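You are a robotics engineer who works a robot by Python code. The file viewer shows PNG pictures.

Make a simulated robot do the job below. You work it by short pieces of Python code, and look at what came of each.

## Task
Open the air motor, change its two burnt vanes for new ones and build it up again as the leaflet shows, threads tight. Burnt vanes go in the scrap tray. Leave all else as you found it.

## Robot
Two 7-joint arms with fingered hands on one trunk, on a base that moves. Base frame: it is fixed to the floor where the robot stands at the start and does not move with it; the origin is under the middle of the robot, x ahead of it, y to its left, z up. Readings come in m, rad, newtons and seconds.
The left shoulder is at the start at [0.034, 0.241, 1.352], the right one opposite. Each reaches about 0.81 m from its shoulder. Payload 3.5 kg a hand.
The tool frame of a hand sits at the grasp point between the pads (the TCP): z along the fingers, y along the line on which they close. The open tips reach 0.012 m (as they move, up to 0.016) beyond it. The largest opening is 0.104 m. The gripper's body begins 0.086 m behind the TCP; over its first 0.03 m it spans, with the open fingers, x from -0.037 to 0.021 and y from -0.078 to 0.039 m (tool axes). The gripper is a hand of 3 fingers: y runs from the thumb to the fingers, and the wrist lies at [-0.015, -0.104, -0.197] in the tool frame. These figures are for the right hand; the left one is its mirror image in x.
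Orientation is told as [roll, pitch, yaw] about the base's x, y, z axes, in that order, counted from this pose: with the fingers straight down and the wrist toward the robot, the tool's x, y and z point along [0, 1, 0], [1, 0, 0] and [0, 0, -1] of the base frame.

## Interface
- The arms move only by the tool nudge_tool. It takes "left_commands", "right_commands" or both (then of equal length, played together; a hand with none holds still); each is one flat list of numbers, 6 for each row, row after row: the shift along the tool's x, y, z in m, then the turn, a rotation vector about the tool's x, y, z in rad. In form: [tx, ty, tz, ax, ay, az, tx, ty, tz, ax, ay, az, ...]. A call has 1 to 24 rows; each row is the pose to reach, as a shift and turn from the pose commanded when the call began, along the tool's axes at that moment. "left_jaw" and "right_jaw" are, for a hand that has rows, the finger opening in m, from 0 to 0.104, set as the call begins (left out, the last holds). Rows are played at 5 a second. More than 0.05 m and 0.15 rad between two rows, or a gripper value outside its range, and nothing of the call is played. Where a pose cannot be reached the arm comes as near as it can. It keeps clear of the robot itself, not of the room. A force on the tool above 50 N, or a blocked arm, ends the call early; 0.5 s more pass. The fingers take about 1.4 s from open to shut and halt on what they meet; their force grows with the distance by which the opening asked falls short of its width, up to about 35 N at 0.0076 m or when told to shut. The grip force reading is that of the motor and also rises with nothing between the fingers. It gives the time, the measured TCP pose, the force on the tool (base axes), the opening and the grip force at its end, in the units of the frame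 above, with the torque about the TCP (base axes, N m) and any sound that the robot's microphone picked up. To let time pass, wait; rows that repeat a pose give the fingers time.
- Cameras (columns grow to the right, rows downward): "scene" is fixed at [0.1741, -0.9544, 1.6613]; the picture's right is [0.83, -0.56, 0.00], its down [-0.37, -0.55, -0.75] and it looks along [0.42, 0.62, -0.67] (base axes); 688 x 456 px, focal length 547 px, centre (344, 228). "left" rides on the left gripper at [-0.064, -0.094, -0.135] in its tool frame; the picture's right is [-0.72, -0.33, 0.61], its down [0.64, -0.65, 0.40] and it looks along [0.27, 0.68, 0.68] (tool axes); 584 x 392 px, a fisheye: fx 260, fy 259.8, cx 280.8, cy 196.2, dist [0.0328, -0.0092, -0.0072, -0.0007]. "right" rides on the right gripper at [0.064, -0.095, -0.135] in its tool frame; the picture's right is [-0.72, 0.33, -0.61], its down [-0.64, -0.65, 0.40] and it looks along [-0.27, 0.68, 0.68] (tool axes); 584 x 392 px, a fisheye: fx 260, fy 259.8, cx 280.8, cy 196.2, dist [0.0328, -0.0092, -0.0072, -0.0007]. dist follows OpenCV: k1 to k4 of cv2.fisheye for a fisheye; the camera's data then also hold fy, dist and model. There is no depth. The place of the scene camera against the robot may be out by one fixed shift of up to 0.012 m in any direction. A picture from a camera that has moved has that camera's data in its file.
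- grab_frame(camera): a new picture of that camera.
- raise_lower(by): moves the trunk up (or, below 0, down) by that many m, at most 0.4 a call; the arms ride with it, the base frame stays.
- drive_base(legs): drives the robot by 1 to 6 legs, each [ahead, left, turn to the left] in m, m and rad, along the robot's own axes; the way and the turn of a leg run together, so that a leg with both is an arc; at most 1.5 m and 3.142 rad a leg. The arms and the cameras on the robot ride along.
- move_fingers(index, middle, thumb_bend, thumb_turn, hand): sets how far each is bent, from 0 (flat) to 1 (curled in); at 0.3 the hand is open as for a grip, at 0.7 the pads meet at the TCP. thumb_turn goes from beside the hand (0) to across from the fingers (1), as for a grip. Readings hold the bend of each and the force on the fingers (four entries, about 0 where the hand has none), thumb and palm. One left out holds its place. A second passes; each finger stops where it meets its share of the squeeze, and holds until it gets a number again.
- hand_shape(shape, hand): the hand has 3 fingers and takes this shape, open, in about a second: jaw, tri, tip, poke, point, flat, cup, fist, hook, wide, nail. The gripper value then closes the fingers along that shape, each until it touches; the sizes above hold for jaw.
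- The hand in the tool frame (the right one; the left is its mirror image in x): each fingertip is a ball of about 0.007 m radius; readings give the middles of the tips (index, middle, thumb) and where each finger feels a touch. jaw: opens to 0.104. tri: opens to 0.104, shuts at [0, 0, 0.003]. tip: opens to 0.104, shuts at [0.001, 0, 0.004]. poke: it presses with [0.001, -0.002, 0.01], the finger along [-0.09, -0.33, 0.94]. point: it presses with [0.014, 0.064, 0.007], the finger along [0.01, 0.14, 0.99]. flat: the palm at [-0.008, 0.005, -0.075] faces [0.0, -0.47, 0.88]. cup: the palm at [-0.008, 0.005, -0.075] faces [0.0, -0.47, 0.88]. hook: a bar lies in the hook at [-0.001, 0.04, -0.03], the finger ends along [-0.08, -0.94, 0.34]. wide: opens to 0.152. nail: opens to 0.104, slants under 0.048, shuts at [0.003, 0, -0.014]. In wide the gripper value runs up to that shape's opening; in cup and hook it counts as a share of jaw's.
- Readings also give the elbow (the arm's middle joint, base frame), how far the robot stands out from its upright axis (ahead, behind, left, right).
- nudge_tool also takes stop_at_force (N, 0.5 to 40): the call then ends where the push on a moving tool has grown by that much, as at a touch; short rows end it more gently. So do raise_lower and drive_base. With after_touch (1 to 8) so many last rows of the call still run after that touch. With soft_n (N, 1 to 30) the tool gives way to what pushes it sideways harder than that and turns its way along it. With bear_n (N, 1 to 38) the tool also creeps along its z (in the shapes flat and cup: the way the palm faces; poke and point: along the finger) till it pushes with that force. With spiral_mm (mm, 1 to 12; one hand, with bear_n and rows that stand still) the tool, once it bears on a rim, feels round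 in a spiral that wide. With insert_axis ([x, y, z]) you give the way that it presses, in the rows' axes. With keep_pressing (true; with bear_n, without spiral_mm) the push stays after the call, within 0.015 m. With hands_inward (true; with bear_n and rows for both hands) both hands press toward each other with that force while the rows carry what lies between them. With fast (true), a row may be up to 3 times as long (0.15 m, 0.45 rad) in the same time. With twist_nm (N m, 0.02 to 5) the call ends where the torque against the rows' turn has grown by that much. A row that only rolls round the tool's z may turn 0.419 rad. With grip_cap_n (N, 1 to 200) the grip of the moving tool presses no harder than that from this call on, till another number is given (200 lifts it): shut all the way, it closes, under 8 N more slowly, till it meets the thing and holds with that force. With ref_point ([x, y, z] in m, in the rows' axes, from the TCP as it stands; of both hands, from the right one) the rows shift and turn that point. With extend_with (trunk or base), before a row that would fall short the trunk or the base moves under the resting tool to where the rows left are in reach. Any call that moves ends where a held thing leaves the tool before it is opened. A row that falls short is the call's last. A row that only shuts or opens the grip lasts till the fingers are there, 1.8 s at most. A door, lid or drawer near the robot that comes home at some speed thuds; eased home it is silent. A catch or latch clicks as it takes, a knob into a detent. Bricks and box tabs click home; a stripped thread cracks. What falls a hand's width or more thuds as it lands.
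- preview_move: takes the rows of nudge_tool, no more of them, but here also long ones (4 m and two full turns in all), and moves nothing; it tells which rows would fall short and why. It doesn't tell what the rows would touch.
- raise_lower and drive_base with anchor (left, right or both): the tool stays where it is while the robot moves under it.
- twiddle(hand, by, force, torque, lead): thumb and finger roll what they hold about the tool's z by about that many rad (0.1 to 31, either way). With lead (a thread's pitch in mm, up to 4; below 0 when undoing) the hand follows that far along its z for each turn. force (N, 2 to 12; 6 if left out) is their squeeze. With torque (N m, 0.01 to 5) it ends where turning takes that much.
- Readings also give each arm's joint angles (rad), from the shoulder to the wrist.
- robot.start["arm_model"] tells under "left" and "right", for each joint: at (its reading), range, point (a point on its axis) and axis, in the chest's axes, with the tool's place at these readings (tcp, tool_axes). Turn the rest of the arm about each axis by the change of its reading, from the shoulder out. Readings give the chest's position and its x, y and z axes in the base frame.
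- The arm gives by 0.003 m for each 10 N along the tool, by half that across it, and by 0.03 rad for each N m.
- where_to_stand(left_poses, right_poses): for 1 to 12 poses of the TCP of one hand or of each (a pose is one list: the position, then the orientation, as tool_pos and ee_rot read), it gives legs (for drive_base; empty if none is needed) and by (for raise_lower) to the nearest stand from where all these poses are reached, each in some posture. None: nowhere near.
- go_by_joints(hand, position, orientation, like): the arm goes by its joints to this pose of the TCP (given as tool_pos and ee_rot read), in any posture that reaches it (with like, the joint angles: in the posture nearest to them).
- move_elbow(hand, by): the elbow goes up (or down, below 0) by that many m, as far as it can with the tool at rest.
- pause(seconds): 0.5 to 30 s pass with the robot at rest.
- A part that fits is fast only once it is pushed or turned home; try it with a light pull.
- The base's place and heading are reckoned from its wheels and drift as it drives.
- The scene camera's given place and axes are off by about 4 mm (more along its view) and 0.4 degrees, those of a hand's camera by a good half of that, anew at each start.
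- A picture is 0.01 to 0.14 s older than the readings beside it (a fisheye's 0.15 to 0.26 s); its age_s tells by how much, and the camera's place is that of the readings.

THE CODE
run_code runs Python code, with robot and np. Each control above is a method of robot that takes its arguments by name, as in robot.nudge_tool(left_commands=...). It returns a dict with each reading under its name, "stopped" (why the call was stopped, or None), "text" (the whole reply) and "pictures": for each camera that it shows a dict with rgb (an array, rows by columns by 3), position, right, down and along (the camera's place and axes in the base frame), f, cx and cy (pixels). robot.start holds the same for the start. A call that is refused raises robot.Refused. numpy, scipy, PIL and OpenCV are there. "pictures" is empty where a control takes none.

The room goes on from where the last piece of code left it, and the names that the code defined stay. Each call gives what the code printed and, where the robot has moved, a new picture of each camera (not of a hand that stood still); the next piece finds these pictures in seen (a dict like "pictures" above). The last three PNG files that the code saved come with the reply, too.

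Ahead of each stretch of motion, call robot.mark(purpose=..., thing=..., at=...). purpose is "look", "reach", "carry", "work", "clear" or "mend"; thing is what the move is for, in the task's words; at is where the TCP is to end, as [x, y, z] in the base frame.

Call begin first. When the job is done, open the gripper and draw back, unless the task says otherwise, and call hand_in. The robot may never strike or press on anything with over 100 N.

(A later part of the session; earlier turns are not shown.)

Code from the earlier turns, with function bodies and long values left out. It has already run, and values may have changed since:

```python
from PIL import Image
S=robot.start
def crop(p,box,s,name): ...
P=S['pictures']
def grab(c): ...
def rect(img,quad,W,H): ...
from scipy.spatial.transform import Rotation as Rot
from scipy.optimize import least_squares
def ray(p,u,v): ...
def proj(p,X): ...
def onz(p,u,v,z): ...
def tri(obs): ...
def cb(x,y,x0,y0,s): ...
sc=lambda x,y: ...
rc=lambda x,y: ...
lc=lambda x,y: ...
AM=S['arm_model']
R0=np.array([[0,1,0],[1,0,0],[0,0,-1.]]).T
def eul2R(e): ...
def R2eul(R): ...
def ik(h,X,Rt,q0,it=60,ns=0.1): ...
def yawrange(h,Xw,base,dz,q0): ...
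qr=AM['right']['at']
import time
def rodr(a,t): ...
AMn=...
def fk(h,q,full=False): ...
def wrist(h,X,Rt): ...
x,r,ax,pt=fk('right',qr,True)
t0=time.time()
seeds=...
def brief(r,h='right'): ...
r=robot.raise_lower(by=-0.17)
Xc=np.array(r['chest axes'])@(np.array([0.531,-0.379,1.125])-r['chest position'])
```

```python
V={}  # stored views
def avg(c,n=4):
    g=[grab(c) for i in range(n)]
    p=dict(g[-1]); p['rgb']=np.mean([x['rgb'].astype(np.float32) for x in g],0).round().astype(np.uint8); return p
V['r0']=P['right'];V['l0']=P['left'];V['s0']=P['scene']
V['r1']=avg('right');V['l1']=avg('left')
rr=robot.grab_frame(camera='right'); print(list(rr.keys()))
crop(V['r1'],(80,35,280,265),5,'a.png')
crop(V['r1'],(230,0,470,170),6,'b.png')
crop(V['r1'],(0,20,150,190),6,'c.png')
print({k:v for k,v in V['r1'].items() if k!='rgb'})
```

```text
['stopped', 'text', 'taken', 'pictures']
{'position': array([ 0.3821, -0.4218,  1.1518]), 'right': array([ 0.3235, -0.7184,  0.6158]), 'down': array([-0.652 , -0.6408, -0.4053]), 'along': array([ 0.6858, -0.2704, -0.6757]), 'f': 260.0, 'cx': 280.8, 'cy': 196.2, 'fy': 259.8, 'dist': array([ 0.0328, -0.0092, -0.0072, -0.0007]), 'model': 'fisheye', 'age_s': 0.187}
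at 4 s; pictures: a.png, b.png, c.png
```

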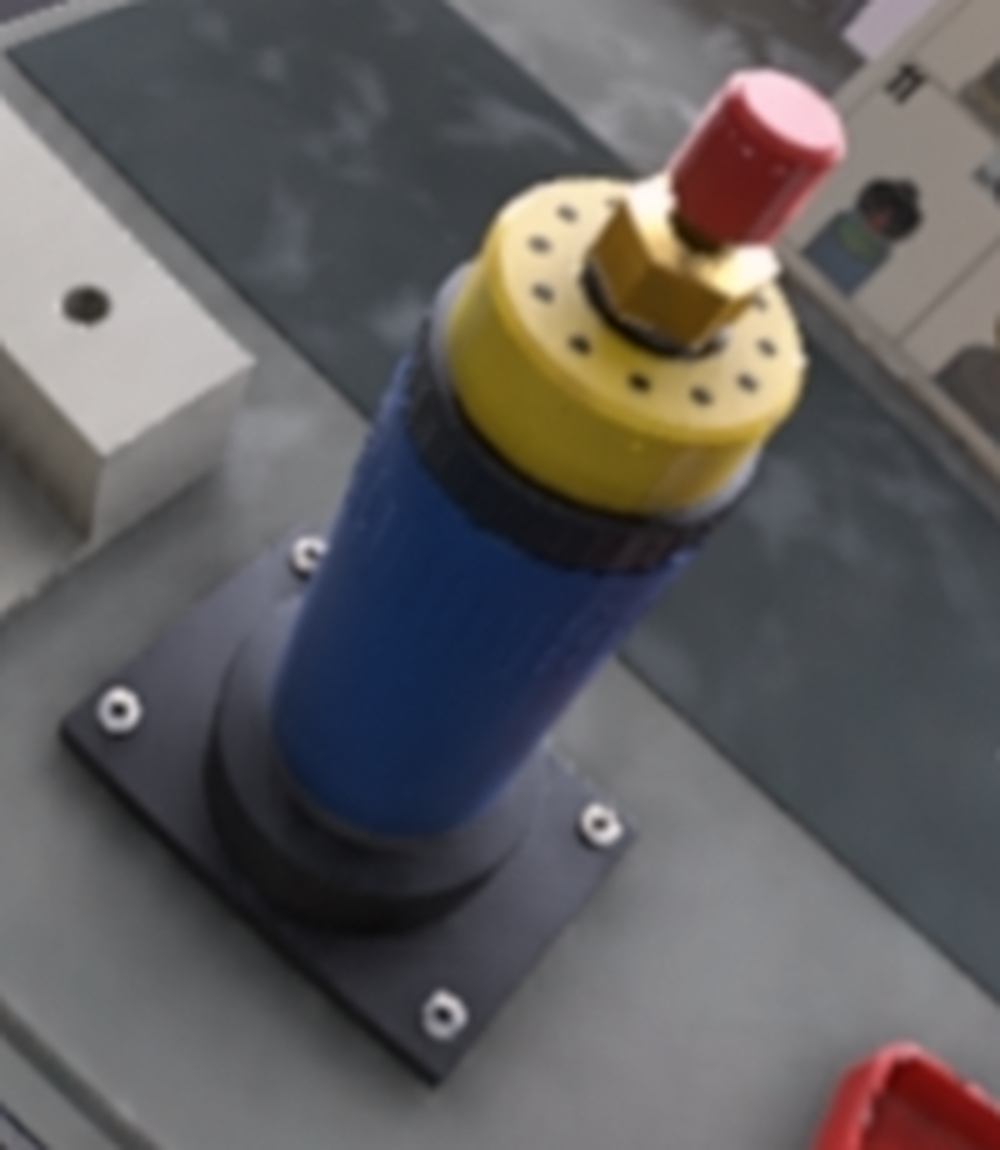

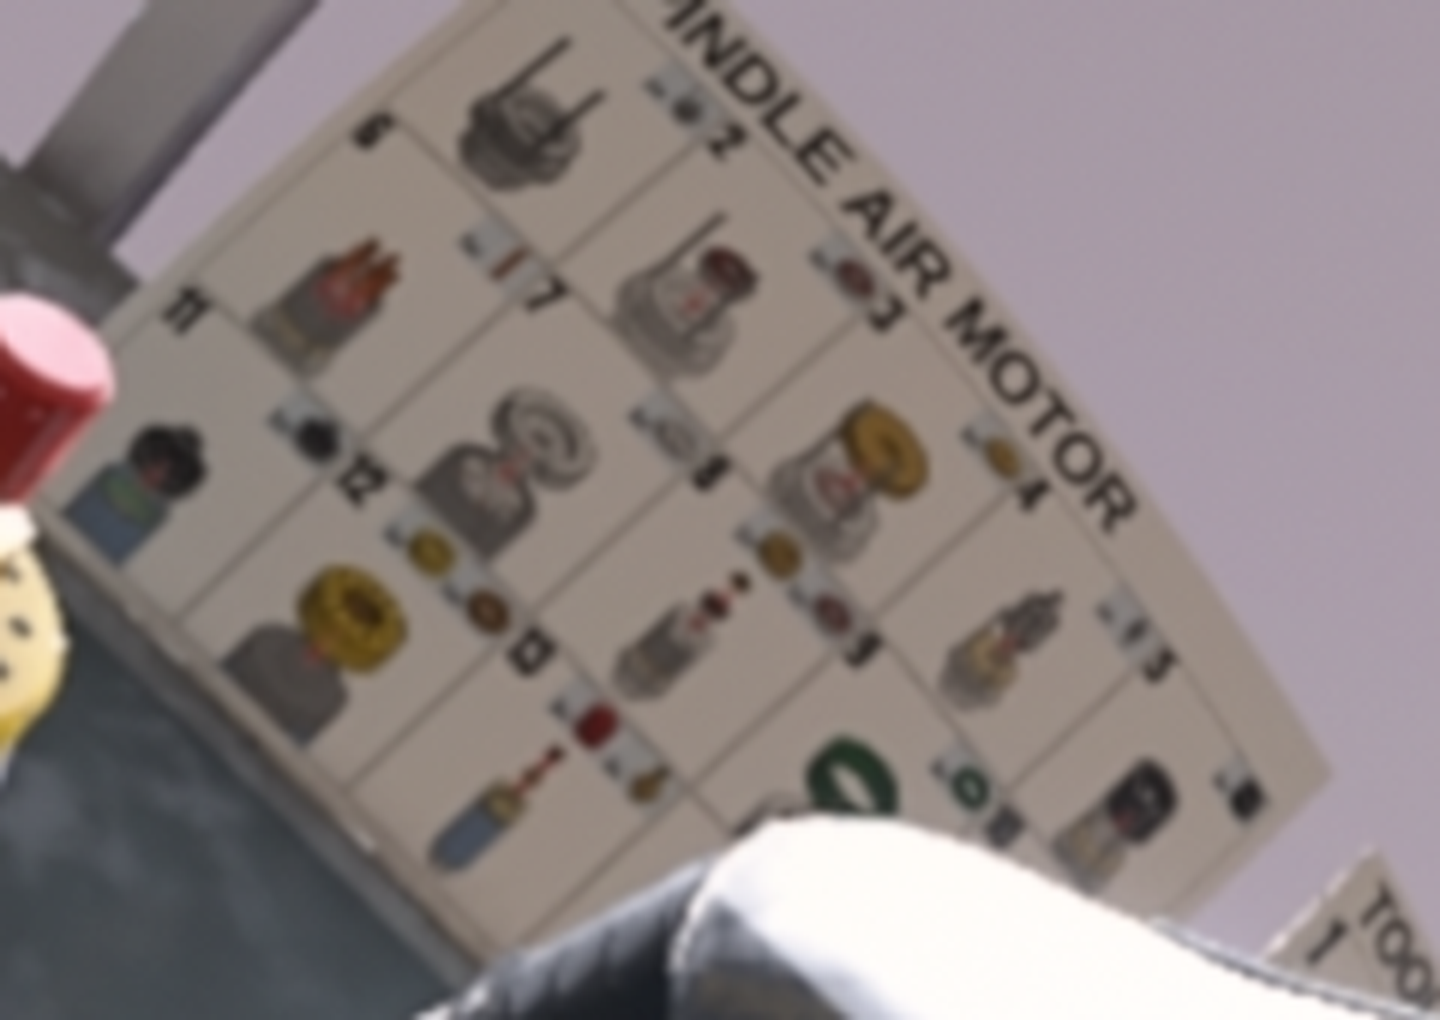

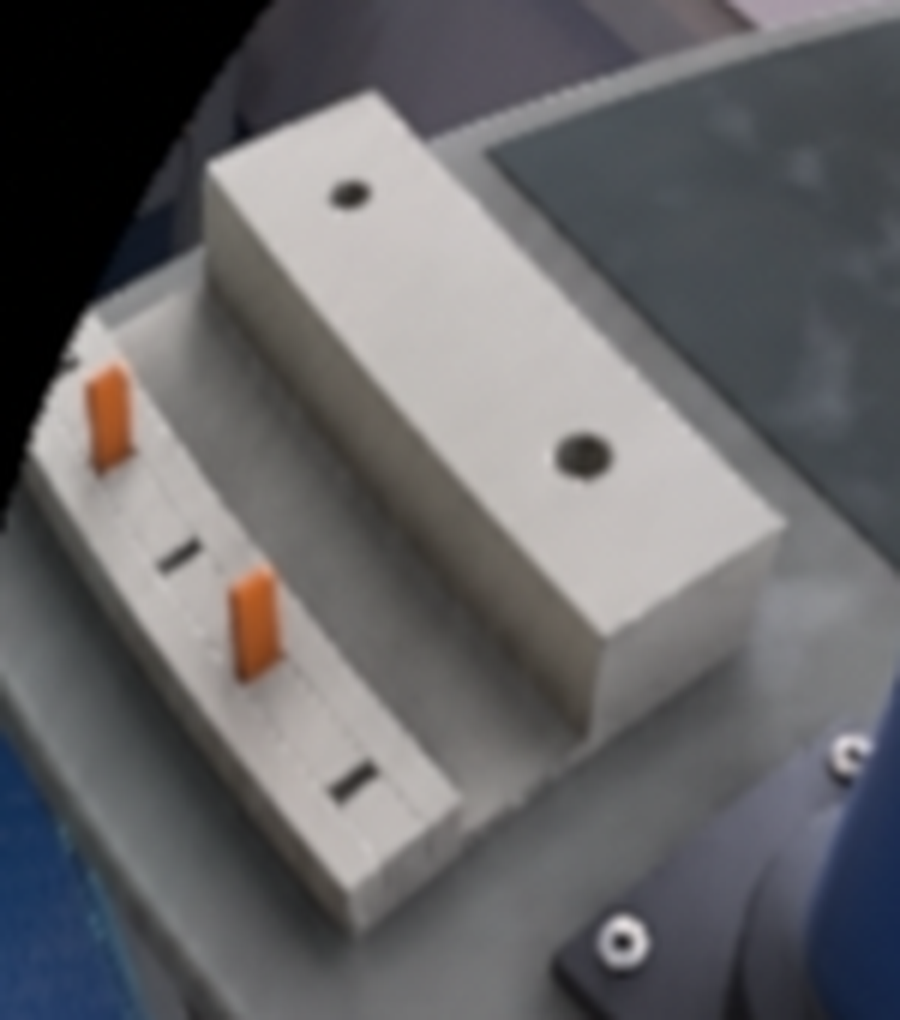

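```python
from scipy.spatial.transform import Slerp
LOG=[]
class St: pass
C=St(); C.p=np.array([0.4765,-0.4863,1.0155]); C.R=eul2R([0,0,0.0005]); C.last=r
def yawR(y): return eul2R([0,0,y])
def asR(o): 
    if o is None: return None
    o=np.asarray(o,float)
    return yawR(float(o)) if o.ndim==0 else (eul2R(o) if o.ndim==1 else o)
def plan(wps,v=0.035,w=0.13,blend=0.03,nmin=2,ease=True):
    # wps: list of (pos, ori or None)
    Ps=[C.p.copy()]+[np.array(p,float) for p,o in wps]; Rs=[C.R]
    for p,o in wps: Rs.append(asR(o) if o is not None else Rs[-1])
    pp=[];rv=[]
    ds=0.002
    for i in range(len(Ps)-1):
        d=Rot.from_matrix(Rs[i+1]@Rs[i].T).as_rotvec()
        L=max(np.linalg.norm(Ps[i+1]-Ps[i]),np.linalg.norm(d)*v/w); n=max(2,int(np.ceil(L/ds)))
        for t in np.arange(n)/n:
            pp.append(Ps[i]+t*(Ps[i+1]-Ps[i])); rv.append(Rot.from_rotvec(d*t).as_matrix()@Rs[i])
    pp.append(Ps[-1]);rv.append(Rs[-1]); pp=np.array(pp)
    k=int(blend/ds/2)
    if len(wps)>1 and k>0:
        q=pp.copy()
        for i in range(len(pp)):
            kk=min(k,i,len(pp)-1-i); q[i]=pp[i-kk:i+kk+1].mean(0)
        pp=q
    RR=Rot.from_matrix(np.array(rv))
    st=np.maximum(np.linalg.norm(np.diff(pp,axis=0),axis=1)/v,(RR[1:]*RR[:-1].inv()).magnitude()/w)+1e-9
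    s=np.r_[0,np.cumsum(st)]; T=s[-1]
    n=max(nmin,int(np.ceil(T+(1.6 if ease else 0))))
    wt=np.ones(n)
    if ease and n>=3:
        wt[0]=.5; wt[-1]=.3
        if n>=5: wt[-2]=.7
    u=np.cumsum(wt)/wt.sum()*T; u=np.minimum(u,T)
    sl=Slerp(s,RR)
    return [(np.array([np.interp(x,s,pp[:,j]) for j in range(3)]),sl(x).as_matrix()) for x in u]
def torows(poses):
    out=[]
    for p,R in poses: out+=list(C.R.T@(p-C.p))+list(Rot.from_matrix(C.R.T@R).as_rotvec())
    return [float(x) for x in out]
def note(r,tag=''):
    C.last=r; LOG.append((tag,C.p.copy(),C.R.copy(),{k:v for k,v in r.items() if k!='pictures'}))
def sync(r=None):
    r=r or C.last; C.p=np.array(r['right_tool_pos']); C.R=eul2R(r['right_ee_rot'])
def extra(r):
    ks=('t:','left_','right_','trunk travel','robot x','stands out','chest ')
    return ' / '.join(l for l in r['text'].split('\n') if not l.startswith(ks))
def show(r):
    brief(r); print('   meas-cmd mm',((np.array(r['right_tool_pos'])-C.p)*1000).round(1),'ff',r['right_finger forces'],extra(r))
def play(poses,jaw=None,**kw):
    for i in range(0,len(poses),24):
        ch=poses[i:i+24]
        a=dict(right_commands=torows(ch),**kw)
        if jaw is not None and i==0: a['right_jaw']=jaw
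        r=robot.nudge_tool(**a)
        if r['stopped'] or 'bear_n' in kw or 'soft_n' in kw: sync(r)
        else: C.p,C.R=ch[-1][0].copy(),ch[-1][1].copy()
        note(r); show(r)
        if r['stopped']: break
    return r
def go(wps,jaw=None,v=0.035,w=0.13,blend=0.03,nmin=2,ease=True,**kw):
    return play(plan(wps,v,w,blend,nmin,ease),jaw,**kw)
def prev(wps,**k):
    ps=plan(wps,**k); idx=np.unique(np.linspace(0,len(ps)-1,min(24,len(ps))).round().astype(int))
    r=robot.preview_move(right_commands=torows([ps[i] for i in idx])); print(len(ps),'rows:',r['text']); return r
wp=[((0.485,-0.475,1.10),0),((0.531,-0.379,1.11),0)]
prev(wp)
r=robot.hand_shape(shape='tip',hand='right'); print(r['right_fingertips'],r['right_bend'])
r=go(wp,jaw=0.04,blend=0.05); print(r['text'])
```

```text
7 rows: every row is in reach
right fingertips at the last pose, as now bent (base frame): [[0.588, -0.373, 1.106], [0.589, -0.39, 1.105], [0.471, -0.379, 1.106]]
[[-0.0002, 0.0579, 0.0016], [-0.0095, -0.0034, -0.0467], [-0.0005, -0.0594, 0.0025]] [0.31, 0.92, 0.3, 0.97]
t 7.1 stop: None | pos [ 0.532  -0.38    1.1075] rot [-0.002, 0.0, 0.0] | F [0.3, 0.2, -0.1] T [-0.01, -0.02, 0.01] | w 0.0363 gf 0.0
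   meas-cmd mm [ 1.  -1.  -2.5] ff [0.1, 0.1, 0.1, 0.0, 0.0, 0.1] right joints allow a turn about the tool's z of: [2.269, -3.665]
t: 7.1
left_tool_pos: [0.641, -0.0718, 1.054]
left_ee_rot: [0.0, 0.001, 0.002]
left_contact_force: [0.4, 0.3, -0.3]
left_ft_torque: [0.02, -0.03, 0.06]
left_grip_width: 0.1038
left_grasp_force: 0.0
left_shape: jaw
left_bend: [0.3, 0.3, 0.3, 0.97]
left_finger forces: [0.1, 0.0, 0.0, 0.0, 0.1, 0.1]
left_fingertips: [[-0.0055, 0.0584, 0.0027], [0.0106, 0.0593, 0.0039], [0.0005, -0.0595, 0.0012]]
left_joint angles: [1.333, -0.002, -0.874, 1.682, 0.45, -2.011, 1.0]
left_elbow: [0.4717, 0.156, 1.0843]
right_tool_pos: [0.532, -0.38, 1.1075]
right_ee_rot: [-0.002, 0.0, 0.0]
right_contact_force: [0.3, 0.2, -0.1]
right_ft_torque: [-0.01, -0.02, 0.01]
right_grip_width: 0.0363
right_grasp_force: 0.0
right_shape: tip
right_bend: [0.54, 0.93, 0.56, 1.0]
right_finger forces: [0.1, 0.1, 0.1, 0.0, 0.0, 0.1]
right_fingertips: [[0.0004, 0.0261, 0.004], [-0.0089, -0.0042, -0.0473], [0.0002, -0.0276, 0.0025]]
right_joint angles: [0.253, 2.311, 0.042, 2.307, 1.721, -0.724, 0.897]
right_elbow: [0.1904, -0.5211, 1.3866]
right joints allow a turn about the tool's z of: [2.269, -3.665]
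trunk travel left (down, up): [-0.277, 0.477]
robot x, y, heading: [0.1145, -0.0638, -0.001]
stands out: [0.604, 0.24, 0.305, 0.54]
chest position: [0.1666, -0.0609, 1.1828]
chest axes: [[0.9891, 0.001, -0.147], [-0.001, 1.0, 0.0001], [0.147, 0.0001, 0.9891]]
at 7 s; pictures: scene, right
```

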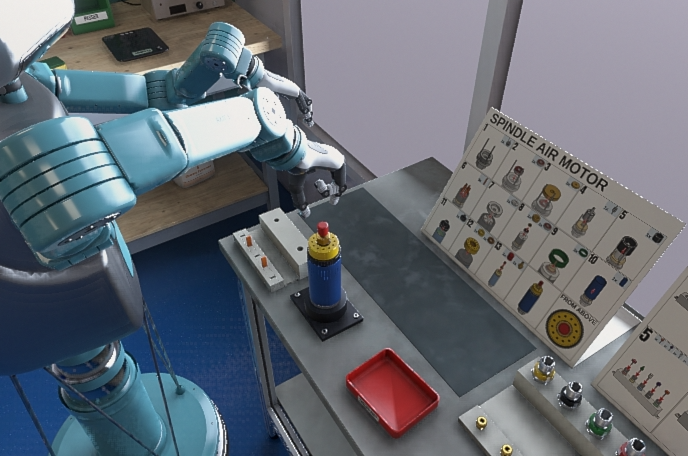

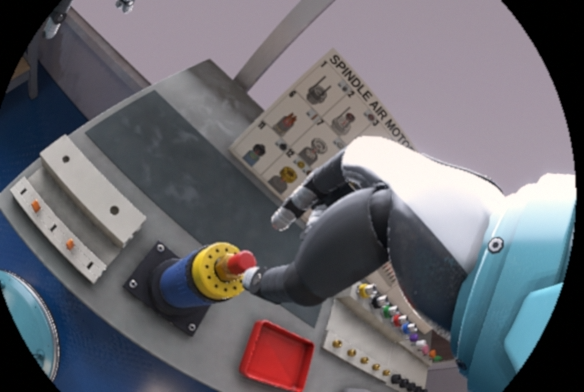

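```python
V['r2']=avg('right'); print({k:v for k,v in V['r2'].items() if k in('position','right','along')})
crop(V['r2'],(115,215,285,345),7,'a.png')
crop(V['r2'],(0,110,170,290),6,'b.png')
def fkpose(r,h='right'):
    X,Rt=fk(h,r[h+'_joint angles']); A=np.array(r['chest axes']).T
    return A@X+r['chest position'],A@Rt
print(fkpose(r)[0],R2eul(fkpose(r)[1]))
```

```text
{'position': array([ 0.4374, -0.3152,  1.2447]), 'right': array([ 0.3244, -0.7191,  0.6145]), 'along': array([ 0.684 , -0.2705, -0.6775])}
[ 0.5336 -0.3795  1.1085] [-0.0021 -0.0016  0.0009]
at 7 s; pictures: a.png, b.png
```

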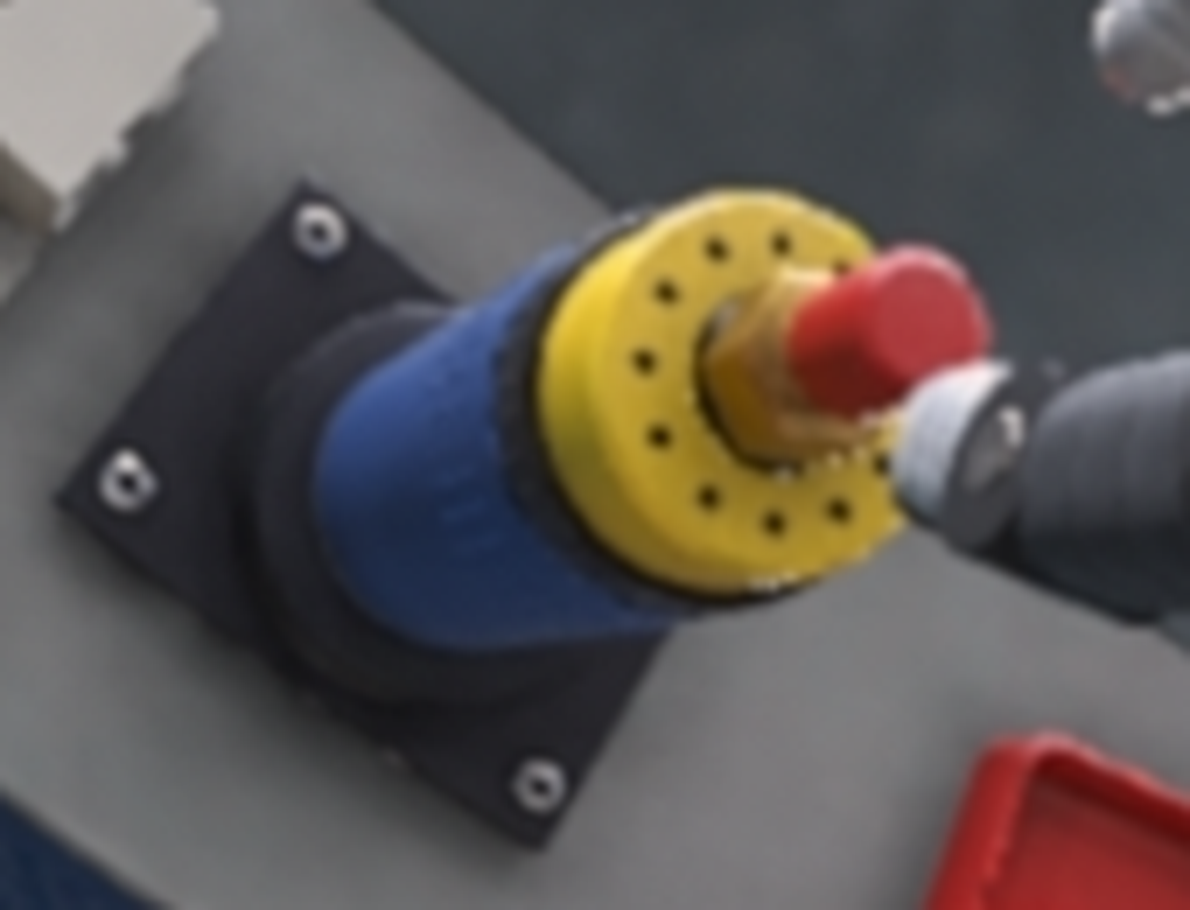

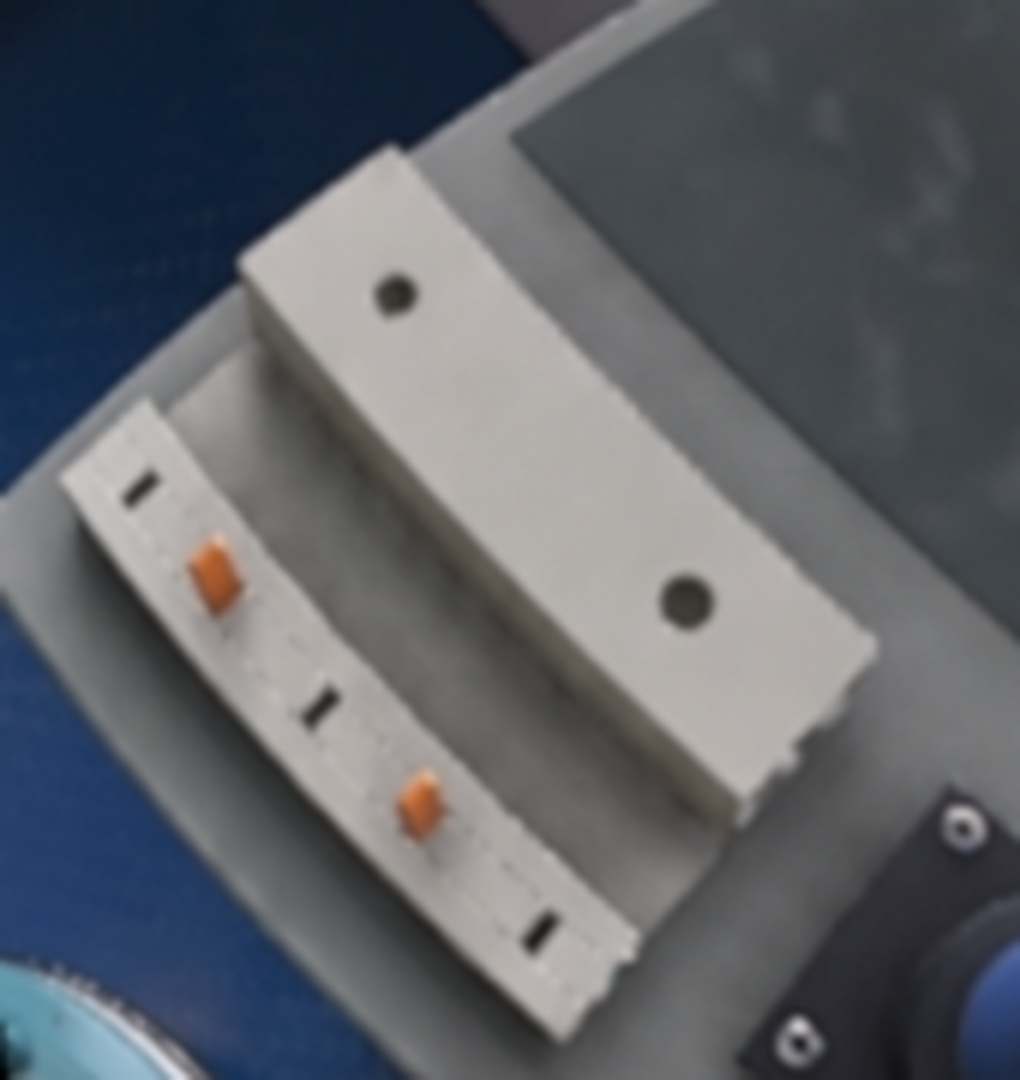

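```python
def blob(p,u,v,rad=3.5,dark=True,it=4):
    g=p['rgb'].astype(float).mean(2); yy,xx=np.mgrid[:g.shape[0],:g.shape[1]]
    for i in range(it):
        d=np.hypot(xx-u,yy-v); m=d<=rad+.5
        ref=np.median(g[(d>rad-.5)&(d<rad+1)])
        w=(ref-g[m]) if dark else (g[m]-ref); w=np.clip(w-0.25*w.max(),0,None)
        u,v=(w*xx[m]).sum()/w.sum(),(w*yy[m]).sum()/w.sum()
    return u,v
a1=lambda x,y:cb(x,y,80,35,5); c1=lambda x,y:cb(x,y,0,20,6)
a2=lambda x,y:cb(x,y,115,215,7); b2=lambda x,y:cb(x,y,0,110,6)
OBS={'r1':{'boltA':a1(119,709),'boltB':a1(444,1014),'boltC':a1(600,824),'boltD':c1(852,754),'hole1':blob(V['r1'],*c1(349,194),5),'hole2':blob(V['r1'],*c1(583,456),7),'slot3':blob(V['r1'],*c1(180,555),6),'slot5':blob(V['r1'],*c1(354,783),7)},
'r2':{'boltA':a2(128,481),'boltB':a2(538,785),'boltD':a2(320,231),'hole1':blob(V['r2'],*b2(395,294),6),'hole2':blob(V['r2'],*b2(687,603),7),'slot1':blob(V['r2'],*b2(141,488),6),'slot3':blob(V['r2'],*b2(321,708),6),'slot5':blob(V['r2'],*b2(540,933),6)},
'l1':{'hole1':blob(V['l1'],462,299,8),'hole2':blob(V['l1'],536,236,8),'slot1':blob(V['l1'],481,364,7),'slot3':blob(V['l1'],535,323,7)}}
for k in ['boltA','boltB','boltD','hole1','hole2','slot1','slot3','slot5']:
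    print(k,*tri([(V[v],)+OBS[v][k] for v in OBS if k in OBS[v]]))
h1=[blob(V['r1'],*a1(*x),2.8) for x in [(566,213),(539,244),(542,293),(580,344),(639,383),(701,396),(747,383),(766,347)]]
h2=[blob(V['r2'],*a2(*x),2.8) for x in [(781,244),(715,249),(667,291),(645,360),(659,436),(709,496),(774,523),(839,511)]]
for off in range(0,4):
    def res(x):
        o=[]
        for hs,p,k0 in((h1,V['r1'],off),(h2,V['r2'],0)):
            a=x[4]+(np.arange(len(hs))+k0)*np.pi/6
            o.append((proj(p,np.c_[x[0]+x[3]*np.cos(a),x[1]+x[3]*np.sin(a),np.full(len(a),x[2])])-hs).ravel())
        return np.concatenate(o)
    s=least_squares(res,[.531,-.379,1.03,.018,.6]); print(off,s.x,np.sqrt(np.mean(s.fun**2)))
print('red top',tri([(V['r1'],)+a1(790,112),(V['r2'],)+a2(928,312)]))
```

```text
boltA [ 0.5046 -0.3295  0.8644] [array([-0.6,  0.2]), array([ 0.5, -0.1])]
boltB [ 0.5006 -0.4342  0.863 ] [array([-1. ,  0.2]), array([ 0.8, -0.2])]
boltD [ 0.5729 -0.332   0.8645] [array([-0.5,  0.1]), array([ 0.4, -0.1])]
hole1 [ 0.5629 -0.1468  0.898 ] [array([-0.9, -0.7]), array([0.5, 1.2]), array([-0.8, -0.9])]
hole2 [ 0.5592 -0.2502  0.8965] [array([-1.2, -0.5]), array([0.5, 1. ]), array([-0.7, -1. ])]
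slot1 [ 0.4898 -0.1274  0.8796] [array([ 0.3, -0. ]), array([-0. ,  0.5])]
slot3 [ 0.487  -0.1979  0.8752] [array([-1. , -0.5]), array([0.7, 0.8]), array([-0.5, -0.4])]
slot5 [ 0.4855 -0.2675  0.8699] [array([-0.7,  0.2]), array([ 0.6, -0.2])]
0 [ 0.5423 -0.3849  1.0232  0.0181  1.0508] 6.76039926501019
1 [ 0.5391 -0.3848  1.0272  0.019   0.7709] 3.5617814388902715
2 [ 0.5352 -0.3844  1.031   0.019   0.495 ] 0.6913704755123069
3 [ 0.5314 -0.3839  1.0339  0.0182  0.217 ] 3.2184886343897605
red top (array([ 0.5365, -0.3845,  1.0678]), [array([-0.8,  0. ]), array([ 0.7, -0. ])])
at 7 s; pictures: none, as the robot has not moved
```

```python
from PIL import ImageDraw
CAMP=np.array([0.064,-0.095,-0.135])
# nominal camera axes in the tool frame
_c=[]
for v,e in(('r0',S['right_ee_rot']),('r2',[-0.002,0,0])):
    _c.append(eul2R(e).T@np.array([V[v]['right'],V[v]['down'],V[v]['along']]).T)
CAMR=Rot.from_matrix(np.array(_c)).mean().as_matrix(); print(CAMR)
def camR(p): return Rot.from_matrix(np.array([p['right'],p['down'],p['along']]).T).as_matrix()
def mkcam(p,pos,Rc):
    q=dict(p); q['position']=np.array(pos); q['right'],q['down'],q['along']=Rc.T; return q
def circ(c,r,z,n=72,a0=0):
    a=a0+np.linspace(0,2*np.pi,n+1); return np.c_[c[0]+r*np.cos(a),c[1]+r*np.sin(a),np.full(n+1,z)]
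def ov(p,box,s,name,curves=(),pts=(),gain=1,gamma=1):
    img=p['rgb']
    if gain!=1 or gamma!=1: img=np.clip(255*(img/255.)**gamma*gain,0,255).astype(np.uint8)
    im=Image.fromarray(img).crop(box); im=im.resize((int(im.width*s),int(im.height*s)),Image.BICUBIC); d=ImageDraw.Draw(im)
    f=lambda X:(proj(p,X)+.5-box[:2])*s-.5
    cols=['lime','cyan','magenta','white','orange','red']
    for i,c in enumerate(curves):
        for u,v in f(c): d.ellipse([u-1,v-1,u+1,v+1],fill=cols[i%6])
    for X in pts:
        u,v=f(np.array(X)); d.line([u-6,v,u+6,v],fill='lime');d.line([u,v-6,u,v+6],fill='lime')
    if name: im.save(name)
    return im
AX=np.array([0.5355,-0.3845])
cv=[circ(AX,.009,1.0678),circ(AX,.009,1.049),circ(AX,.0125,1.043),circ(AX,.026,1.031),circ(AX,.026,1.014),circ(AX,.029,1.013),circ(AX,.029,1.002),circ(AX,.0285,0.895)]
ov(V['r1'],(80,35,280,265),5,'a.png',cv)
ov(V['r2'],(115,215,285,345),7,'b.png',cv)
```

```text
[[-0.7208 -0.6391 -0.2685]
 [ 0.3252 -0.6538  0.6832]
 [-0.6122  0.4051  0.6791]]
at 7 s; pictures: a.png, b.png
```

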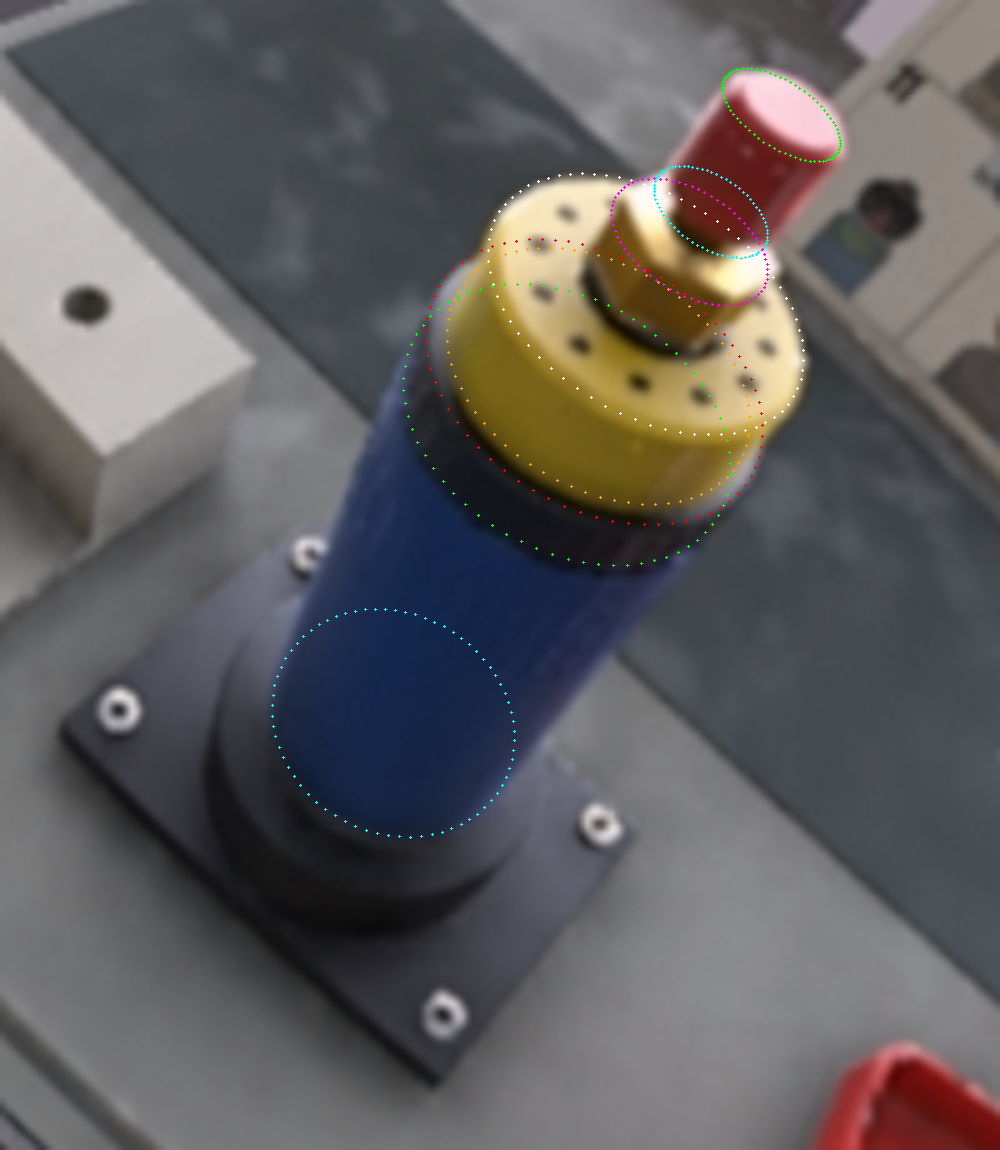

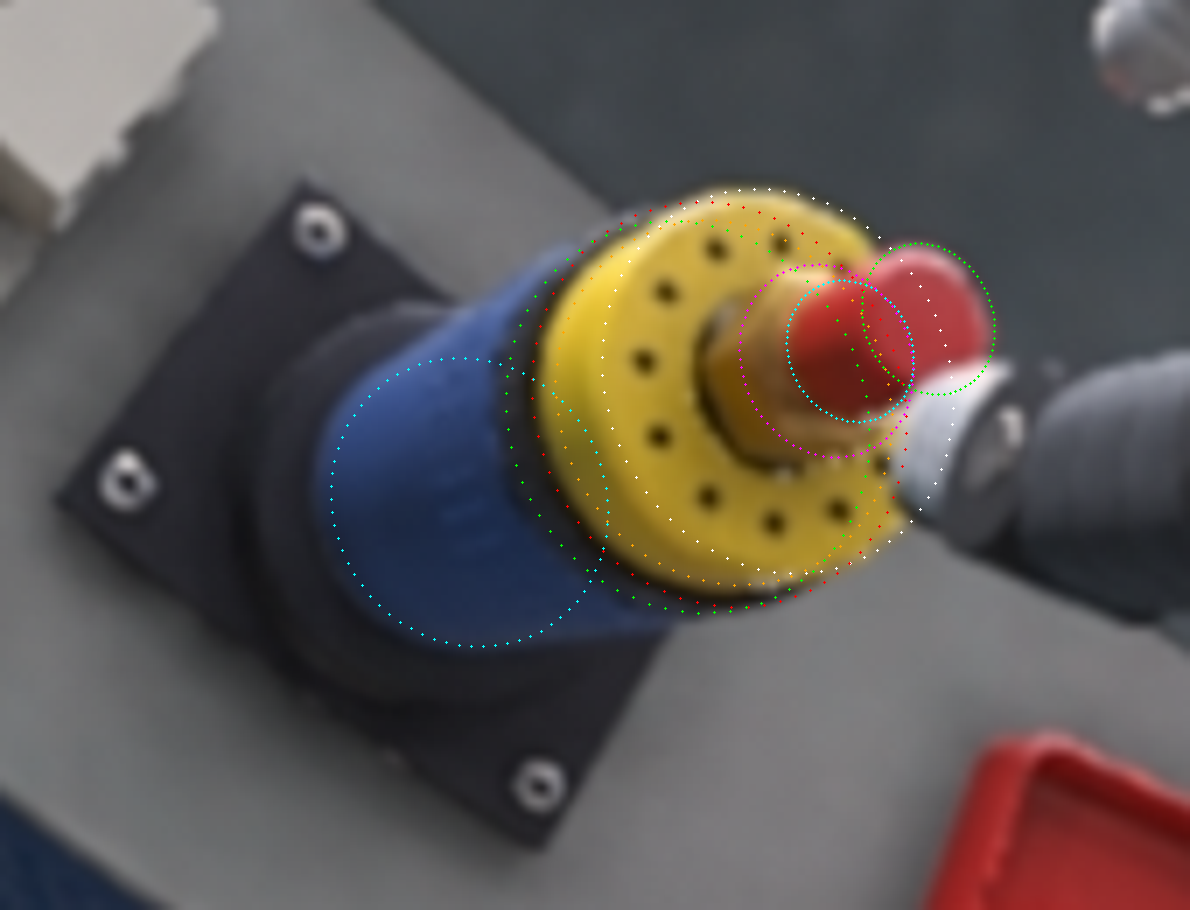

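```python
robot.mark(purpose='reach',thing='red dust cap',at=[0.5345,-0.3835,1.0635])
r=go([((0.5345,-0.3835,1.0635),0)],v=0.025)
def snap(name,n=3):
    p=avg('right',n); p['cmd']=(C.p.copy(),C.R.copy()); p['r']={k:v for k,v in C.last.items() if k!='pictures'}; V[name]=p; return p
p=snap('r3')
def toolof(p):
    Rt=camR(p)@CAMR.T; return p['position']-Rt@CAMP,Rt
tp,tR=toolof(p); print(tp,R2eul(tR))
tips=[tp+tR@np.array(t) for t in r['right_fingertips']]
ov(p,(170,160,340,320),7,'a.png',[circ(AX,.009,1.0678),circ(AX,.019,1.031,12,.495)],tips)
```

```text
t 8.4 stop: None | pos [ 0.5331 -0.3818  1.0619] rot [0.0, 0.0, 0.001] | F [-0.9, -0.8, 0.5] T [-0.02, 0.01, -0.02] | w 0.0363 gf 0.2
   meas-cmd mm [-1.4  1.7 -1.6] ff [0.0, 0.0, 0.0, 0.1, 0.0, 0.1] right joints allow a turn about the tool's z of: [2.269, -3.665]
[ 0.5335 -0.3815  1.0639] [-0.0026 -0.002   0.0024]
at 8 s; pictures: scene, right, a.png
```

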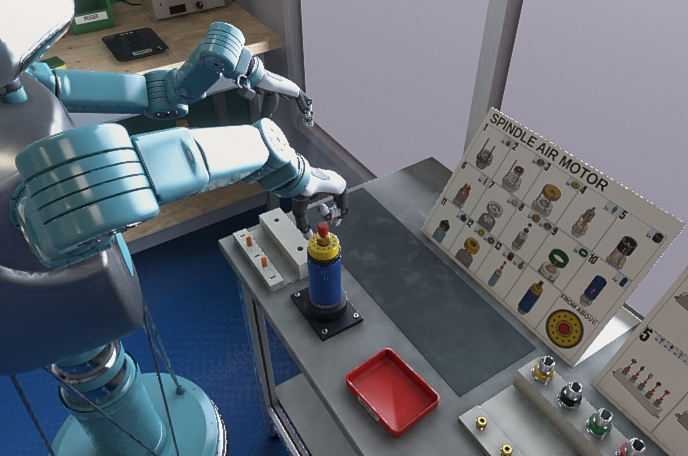

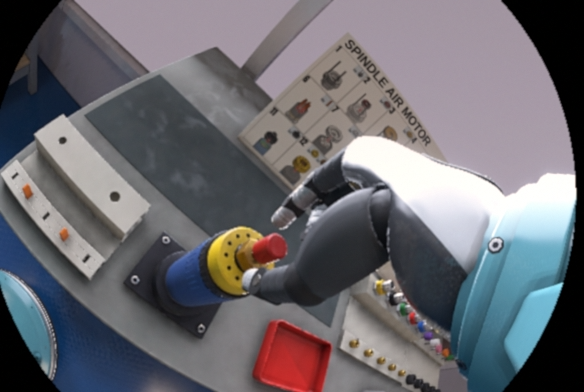

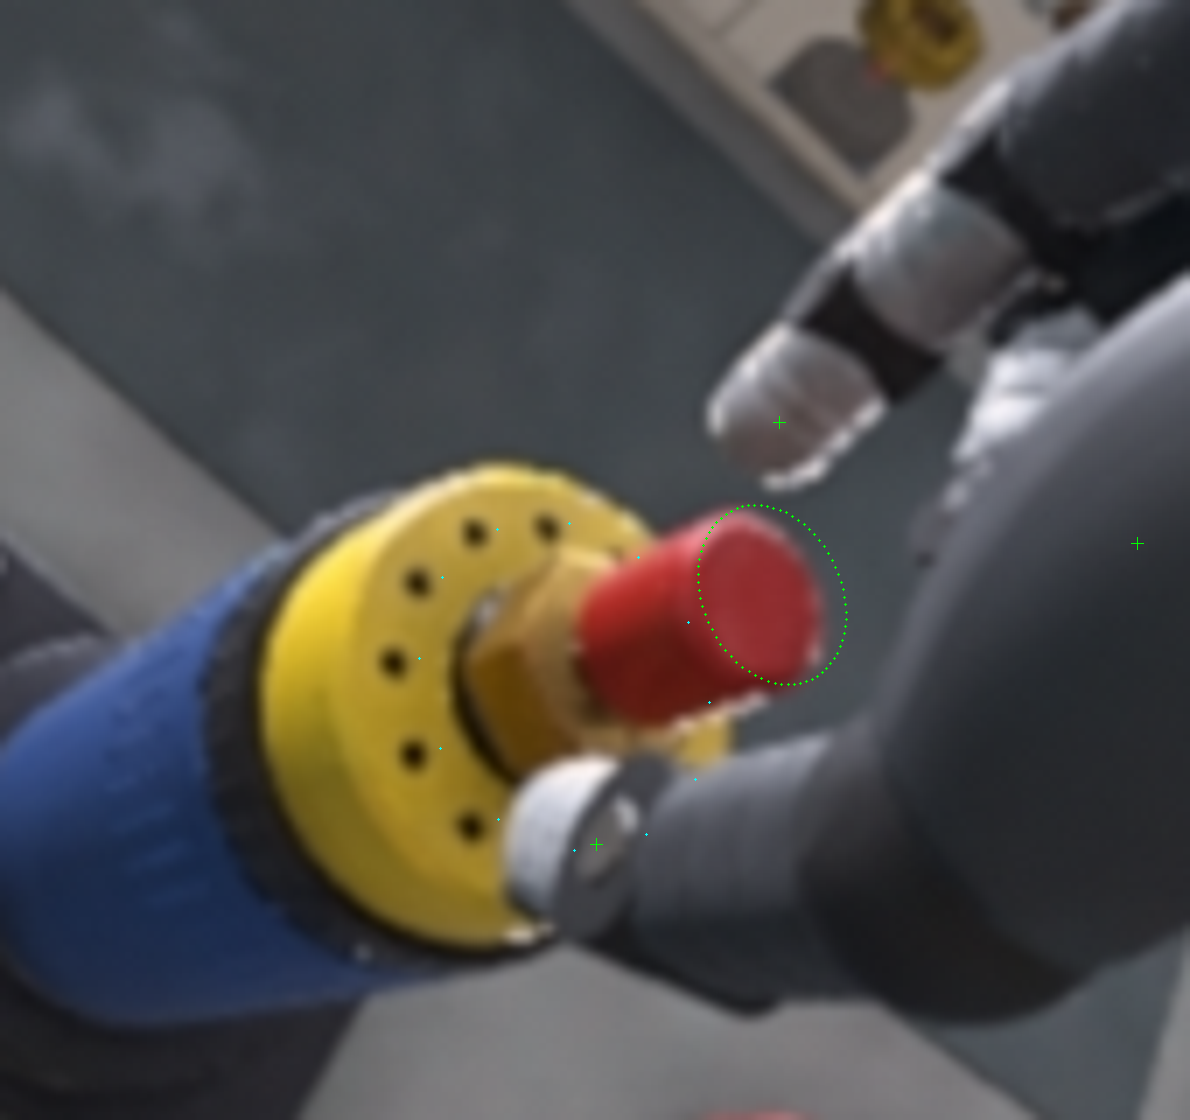

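```python
V['r1']['cmd']=(np.array([0.4765,-0.4863,1.0155]),eul2R([0,0,0.0005])); V['r2']['cmd']=(np.array([0.531,-0.379,1.11]),yawR(0))
MT=np.zeros(6)  # mount correction: translation (tool), rotation (camera)
def camat(p,pos,R,mt=None):
    mt=MT if mt is None else mt
    return mkcam(p,pos+R@(CAMP+mt[:3]),R@CAMR@Rot.from_rotvec(mt[3:]).as_matrix())
def boltc(p,u,v):
    u,v=blob(p,u,v,6.0,dark=False,it=3); return blob(p,u,v,2.2,dark=True,it=4)
a3=lambda x,y:cb(x,y,170,160,7)
h3=[blob(V['r3'],*a3(*x),3.2) for x in [(547,528),(475,533),(418,582),(393,663),(413,754),(471,827)]]
OBS['r3']={'hole1':blob(V['r3'],62,140,6),'hole2':blob(V['r3'],114,197,8),'slot1':blob(V['r3'],15,175,5),'slot3':blob(V['r3'],45,213,6),'slot5':blob(V['r3'],87,259,6),'boltA':(134,277),'boltB':(201,327),'boltD':(165,240)}
for v in('r1','r2','r3'):
    for k in OBS[v]:
        if k.startswith('bolt'):
            n=boltc(V[v],*OBS[v][k]); print(v,k,np.round(np.array(n)-OBS[v][k],2)); OBS[v][k]=n
for v,hs,k0 in(('r1',h1,2),('r2',h2,0),('r3',h3,0)):
    for i,x in enumerate(hs): OBS[v]['y%d'%(i+k0)]=x
# structure parameters
G0=dict(bx=.534,by=-.383,bz=.87,ba=-.035,bw=.034,bl=.052,h1x=.563,h1y=-.147,h2x=.559,h2y=-.25,hz=.898,sx=.487,sy=-.198,sz=.876,sa=-.035,sd=.035,ax=.534,ay=-.383,yz=1.031,yr=.019,ya=.495)
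def LM(g):
    L={}; c,s=np.cos(g['ba']),np.sin(g['ba'])
    for k,(i,j) in dict(boltA=(-1,1),boltB=(-1,-1),boltC=(1,-1),boltD=(1,1)).items():
        L[k]=np.array([g['bx']+c*i*g['bw']-s*j*g['bl'],g['by']+s*i*g['bw']+c*j*g['bl'],g['bz']])
    L['hole1']=np.array([g['h1x'],g['h1y'],g['hz']]);L['hole2']=np.array([g['h2x'],g['h2y'],g['hz']])
    for i in range(1,6): L['slot%d'%i]=np.array([g['sx']-np.sin(g['sa'])*(3-i)*g['sd'],g['sy']+np.cos(g['sa'])*(3-i)*g['sd'],g['sz']])
    for i in range(12):
        a=g['ya']+i*np.pi/6; L['y%d'%i]=np.array([g['ax']+g['yr']*np.cos(a),g['ay']+g['yr']*np.sin(a),g['yz']])
    return L
def BA(views,extra_res=None,verbose=True):
    global G,MT,L
    keys=list(G0); n=len(keys)
    def unpack(x): return dict(zip(keys,x[:n])),x[n:n+6],x[n+6:].reshape(-1,6)
    def res(x):
        g,mt,d=unpack(x); Lm=LM(g); o=[mt[:3]/.002,mt[3:]/.004]
        for v,dd in zip(views,d):
            pos,R=V[v]['cmd']; cam=camat(V[v],pos+dd[:3],Rot.from_rotvec(dd[3:]).as_matrix()@R,mt)
            ks=list(OBS[v]); o.append(((proj(cam,np.array([Lm[k] for k in ks]))-np.array([OBS[v][k] for k in ks]))/.25).ravel())
            o+= [dd[:3]/V[v].get('sig',.0004),dd[3:]/V[v].get('sigr',.001)]
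        if extra_res: o.append(extra_res(g,mt,dict(zip(views,d))))
        return np.concatenate(o)
    s=least_squares(res,np.r_[[G0[k] for k in keys],np.zeros(6+6*len(views))],loss='soft_l1',f_scale=2,x_scale=.001)
    G,MT,d=unpack(s.x); L=LM(G)
    for v,dd in zip(views,d):
        pos,R=V[v]['cmd']; V[v]['pose']=(pos+dd[:3],Rot.from_rotvec(dd[3:]).as_matrix()@R); V[v]['cam']=camat(V[v],*V[v]['pose'])
        e=np.array([proj(V[v]['cam'],L[k])-OBS[v][k] for k in OBS[v]])
        if verbose: print(v,(dd*1000).round(1),'rms',np.sqrt((e**2).mean()).round(2),'n',len(e),'worst',list(OBS[v])[np.abs(e).max(1).argmax()],np.abs(e).max().round(2))
    print({k:round(float(x),4) for k,x in G.items()}); print('mount',(MT*1000).round(1))
BA(['r1','r2','r3'])
```

```text
r1 boltA [-0.26  0.23]
r1 boltB [-0.35  0.25]
r1 boltC [-0.21  0.02]
r1 boltD [3.58 1.97]
r2 boltA [0.14 0.52]
r2 boltB [ 5.07 -1.05]
r2 boltD [-1.43 -5.11]
r3 boltA [0.61 2.65]
r3 boltB [-0.19  1.39]
r3 boltD [ 0.42 -0.19]
r1 [-0.2  0.   0.1 -0.5 -0.4  1.1] rms 0.64 n 16 worst boltD 3.19
r2 [ 0.6 -0.5 -0.  -1.4  0.7 -1.1] rms 1.28 n 16 worst boltD 5.16
r3 [-0.2  0.5 -0.1  2.1 -0.6  0.2] rms 0.13 n 14 worst boltB 0.52
{'bx': 0.5386, 'by': -0.3838, 'bz': 0.8605, 'ba': -0.0322, 'bw': 0.0348, 'bl': 0.0526, 'h1x': 0.5674, 'h1y': -0.1412, 'h2x': 0.5632, 'h2y': -0.2479, 'hz': 0.8899, 'sx': 0.489, 'sy': -0.1947, 'sz': 0.8678, 'sa': -0.0394, 'sd': 0.0365, 'ax': 0.5359, 'ay': -0.3846, 'yz': 1.0296, 'yr': 0.0191, 'ya': 0.488}
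mount [ 0.   0.   0.   5.4  5.3 -2.5]
at 8 s; pictures: none, as the robot has not moved
```

```python
from scipy.ndimage import map_coordinates, gaussian_filter
def boltc(p,u,v,search=2.5):
    g=p['rgb'].astype(float).mean(2); a=np.linspace(0,2*np.pi,16,endpoint=False)
    best=None
    du=np.arange(-search,search+.01,.1); U,W=np.meshgrid(u+du,v+du); 
    c=map_coordinates(g,[W,U],order=3)
    sc_=np.full(U.shape,-1e9)
    for rr in(2.2,2.8,3.4):
        ring=np.array([map_coordinates(g,[W+rr*np.sin(t),U+rr*np.cos(t)],order=1) for t in a])
        sc_=np.maximum(sc_,np.sqrt(ring).mean(0)-np.sqrt(np.clip(c,0,None)))
    i=np.unravel_index(sc_.argmax(),sc_.shape); return U[i],W[i]
man={'r1':{'boltA':a1(119,709),'boltB':a1(444,1014),'boltC':a1(600,824),'boltD':c1(852,754)},'r2':{'boltA':a2(128,481),'boltB':a2(538,785),'boltD':a2(320,231)},'r3':{'boltA':(134.6,279),'boltB':(201,328),'boltD':(165,240)}}
for v in man:
    for k in man[v]:
        n=boltc(V[v],*man[v][k]); print(v,k,np.round(np.array(n)-man[v][k],2)); OBS[v][k]=n
BA(['r1','r2','r3'])
for v in('r1','r2','r3'): print(v,toolof(V[v])[0]-V[v]['cmd'][0],R2eul(toolof(V[v])[1]))
```

```text
r1 boltA [-0.1  0.1]
r1 boltB [-0.3  0.1]
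r1 boltC [ 0.  -0.1]
r1 boltD [0.2 0. ]
r2 boltA [-0.1  0.1]
r2 boltB [0.4 0.3]
r2 boltD [-0.3  0.1]
r3 boltA [0.  0.4]
r3 boltB [-0.1  0.2]
r3 boltD [ 0.4 -0.4]
r1 [-0.3  0.   0.2 -0.3 -0.1  0.6] rms 0.12 n 16 worst y5 0.33
r2 [ 0.7 -0.5 -0.1 -1.3 -0.  -0.2] rms 0.09 n 16 worst y5 0.15
r3 [-0.3  0.5 -0.1  1.5 -0.1 -0.2] rms 0.08 n 14 worst y1 0.2
{'bx': 0.5369, 'by': -0.3837, 'bz': 0.8623, 'ba': -0.0353, 'bw': 0.0345, 'bl': 0.0526, 'h1x': 0.5665, 'h1y': -0.1414, 'h2x': 0.5624, 'h2y': -0.248, 'hz': 0.8894, 'sx': 0.4881, 'sy': -0.195, 'sz': 0.8678, 'sa': -0.0388, 'sd': 0.0365, 'ax': 0.5355, 'ay': -0.3847, 'yz': 1.0292, 'yr': 0.0191, 'ya': 0.4887}
mount [ 0.   0.   0.   3.5  3.8 -3.7]
r1 [0.0011 0.0001 0.0019] [-0.0034 -0.0036  0.0006]
r2 [ 0.0016 -0.0006 -0.    ] [-0.0027 -0.0013 -0.0001]
r3 [-0.001   0.002   0.0004] [-0.0026 -0.002   0.0024]
at 8 s; pictures: none, as the robot has not moved
```

```python
AX=np.array([0.5355,-0.3847])
r=go([((0.5352,-0.3843,1.062),0)],jaw=0.0,grip_cap_n=15,nmin=5)
print(r['text'])
p=snap('r4')
cam=camat(p,*p['cmd'])
tips=[C.p+C.R@np.array(t) for t in r['right_fingertips']]
ov(cam,(200,180,330,310),8,'a.png',[circ(AX,.0088,1.066),circ(AX,.0191,1.0292,12,.4887)],tips)
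```

```text
t 10.6 stop: None | pos [ 0.5334 -0.3831  1.0614] rot [0.0, -0.002, 0.001] | F [-0.2, 2.1, 1.9] T [0.0, -0.02, -0.03] | w 0.0108 gf 15.0
   meas-cmd mm [-1.8  1.2 -0.6] ff [15.1, 0.0, 0.1, 0.0, 15.2, 0.0] right joints allow a turn about the tool's z of: [2.269, -3.665]
t: 10.6
left_tool_pos: [0.6408, -0.0715, 1.0542]
left_ee_rot: [0.0, 0.001, 0.002]
left_contact_force: [0.2, 0.1, -0.4]
left_ft_torque: [0.01, 0.02, 0.0]
left_grip_width: 0.1038
left_grasp_force: 0.1
left_shape: jaw
left_bend: [0.3, 0.3, 0.3, 0.97]
left_finger forces: [0.0, 0.0, 0.0, 0.0, 0.0, 0.1]
left_fingertips: [[-0.0055, 0.0584, 0.0027], [0.0106, 0.0593, 0.0039], [0.0005, -0.0595, 0.0012]]
left_joint angles: [1.333, -0.002, -0.874, 1.682, 0.45, -2.011, 1.0]
left_elbow: [0.4717, 0.156, 1.0843]
right_tool_pos: [0.5334, -0.3831, 1.0614]
right_ee_rot: [0.0, -0.002, 0.001]
right_contact_force: [-0.2, 2.1, 1.9]
right_ft_torque: [0.0, -0.02, -0.03]
right_grip_width: 0.0108
right_grasp_force: 15.0
right_shape: tip
right_bend: [0.66, 0.99, 0.65, 1.0]
right_finger forces: [15.1, 0.0, 0.1, 0.0, 15.2, 0.0]
right_fingertips: [[-0.0002, 0.0126, 0.0038], [-0.0085, -0.0026, -0.0569], [0.0012, -0.0145, 0.0035]]
right_touch: [[0.001, 0.0077, 0.0038], -, [0.0, -0.0094, 0.0029]]
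right_joint angles: [0.155, 2.285, -0.024, 2.361, 1.461, -0.637, 1.086]
right_elbow: [0.212, -0.5296, 1.3761]
right joints allow a turn about the tool's z of: [2.269, -3.665]
trunk travel left (down, up): [-0.277, 0.477]
robot x, y, heading: [0.1145, -0.0638, -0.001]
stands out: [0.604, 0.24, 0.306, 0.546]
chest position: [0.1663, -0.0605, 1.1829]
chest axes: [[0.9892, 0.001, -0.1467], [-0.001, 1.0, -0.0003], [0.1467, 0.0004, 0.9892]]
at 11 s; pictures: scene, right, a.png
```

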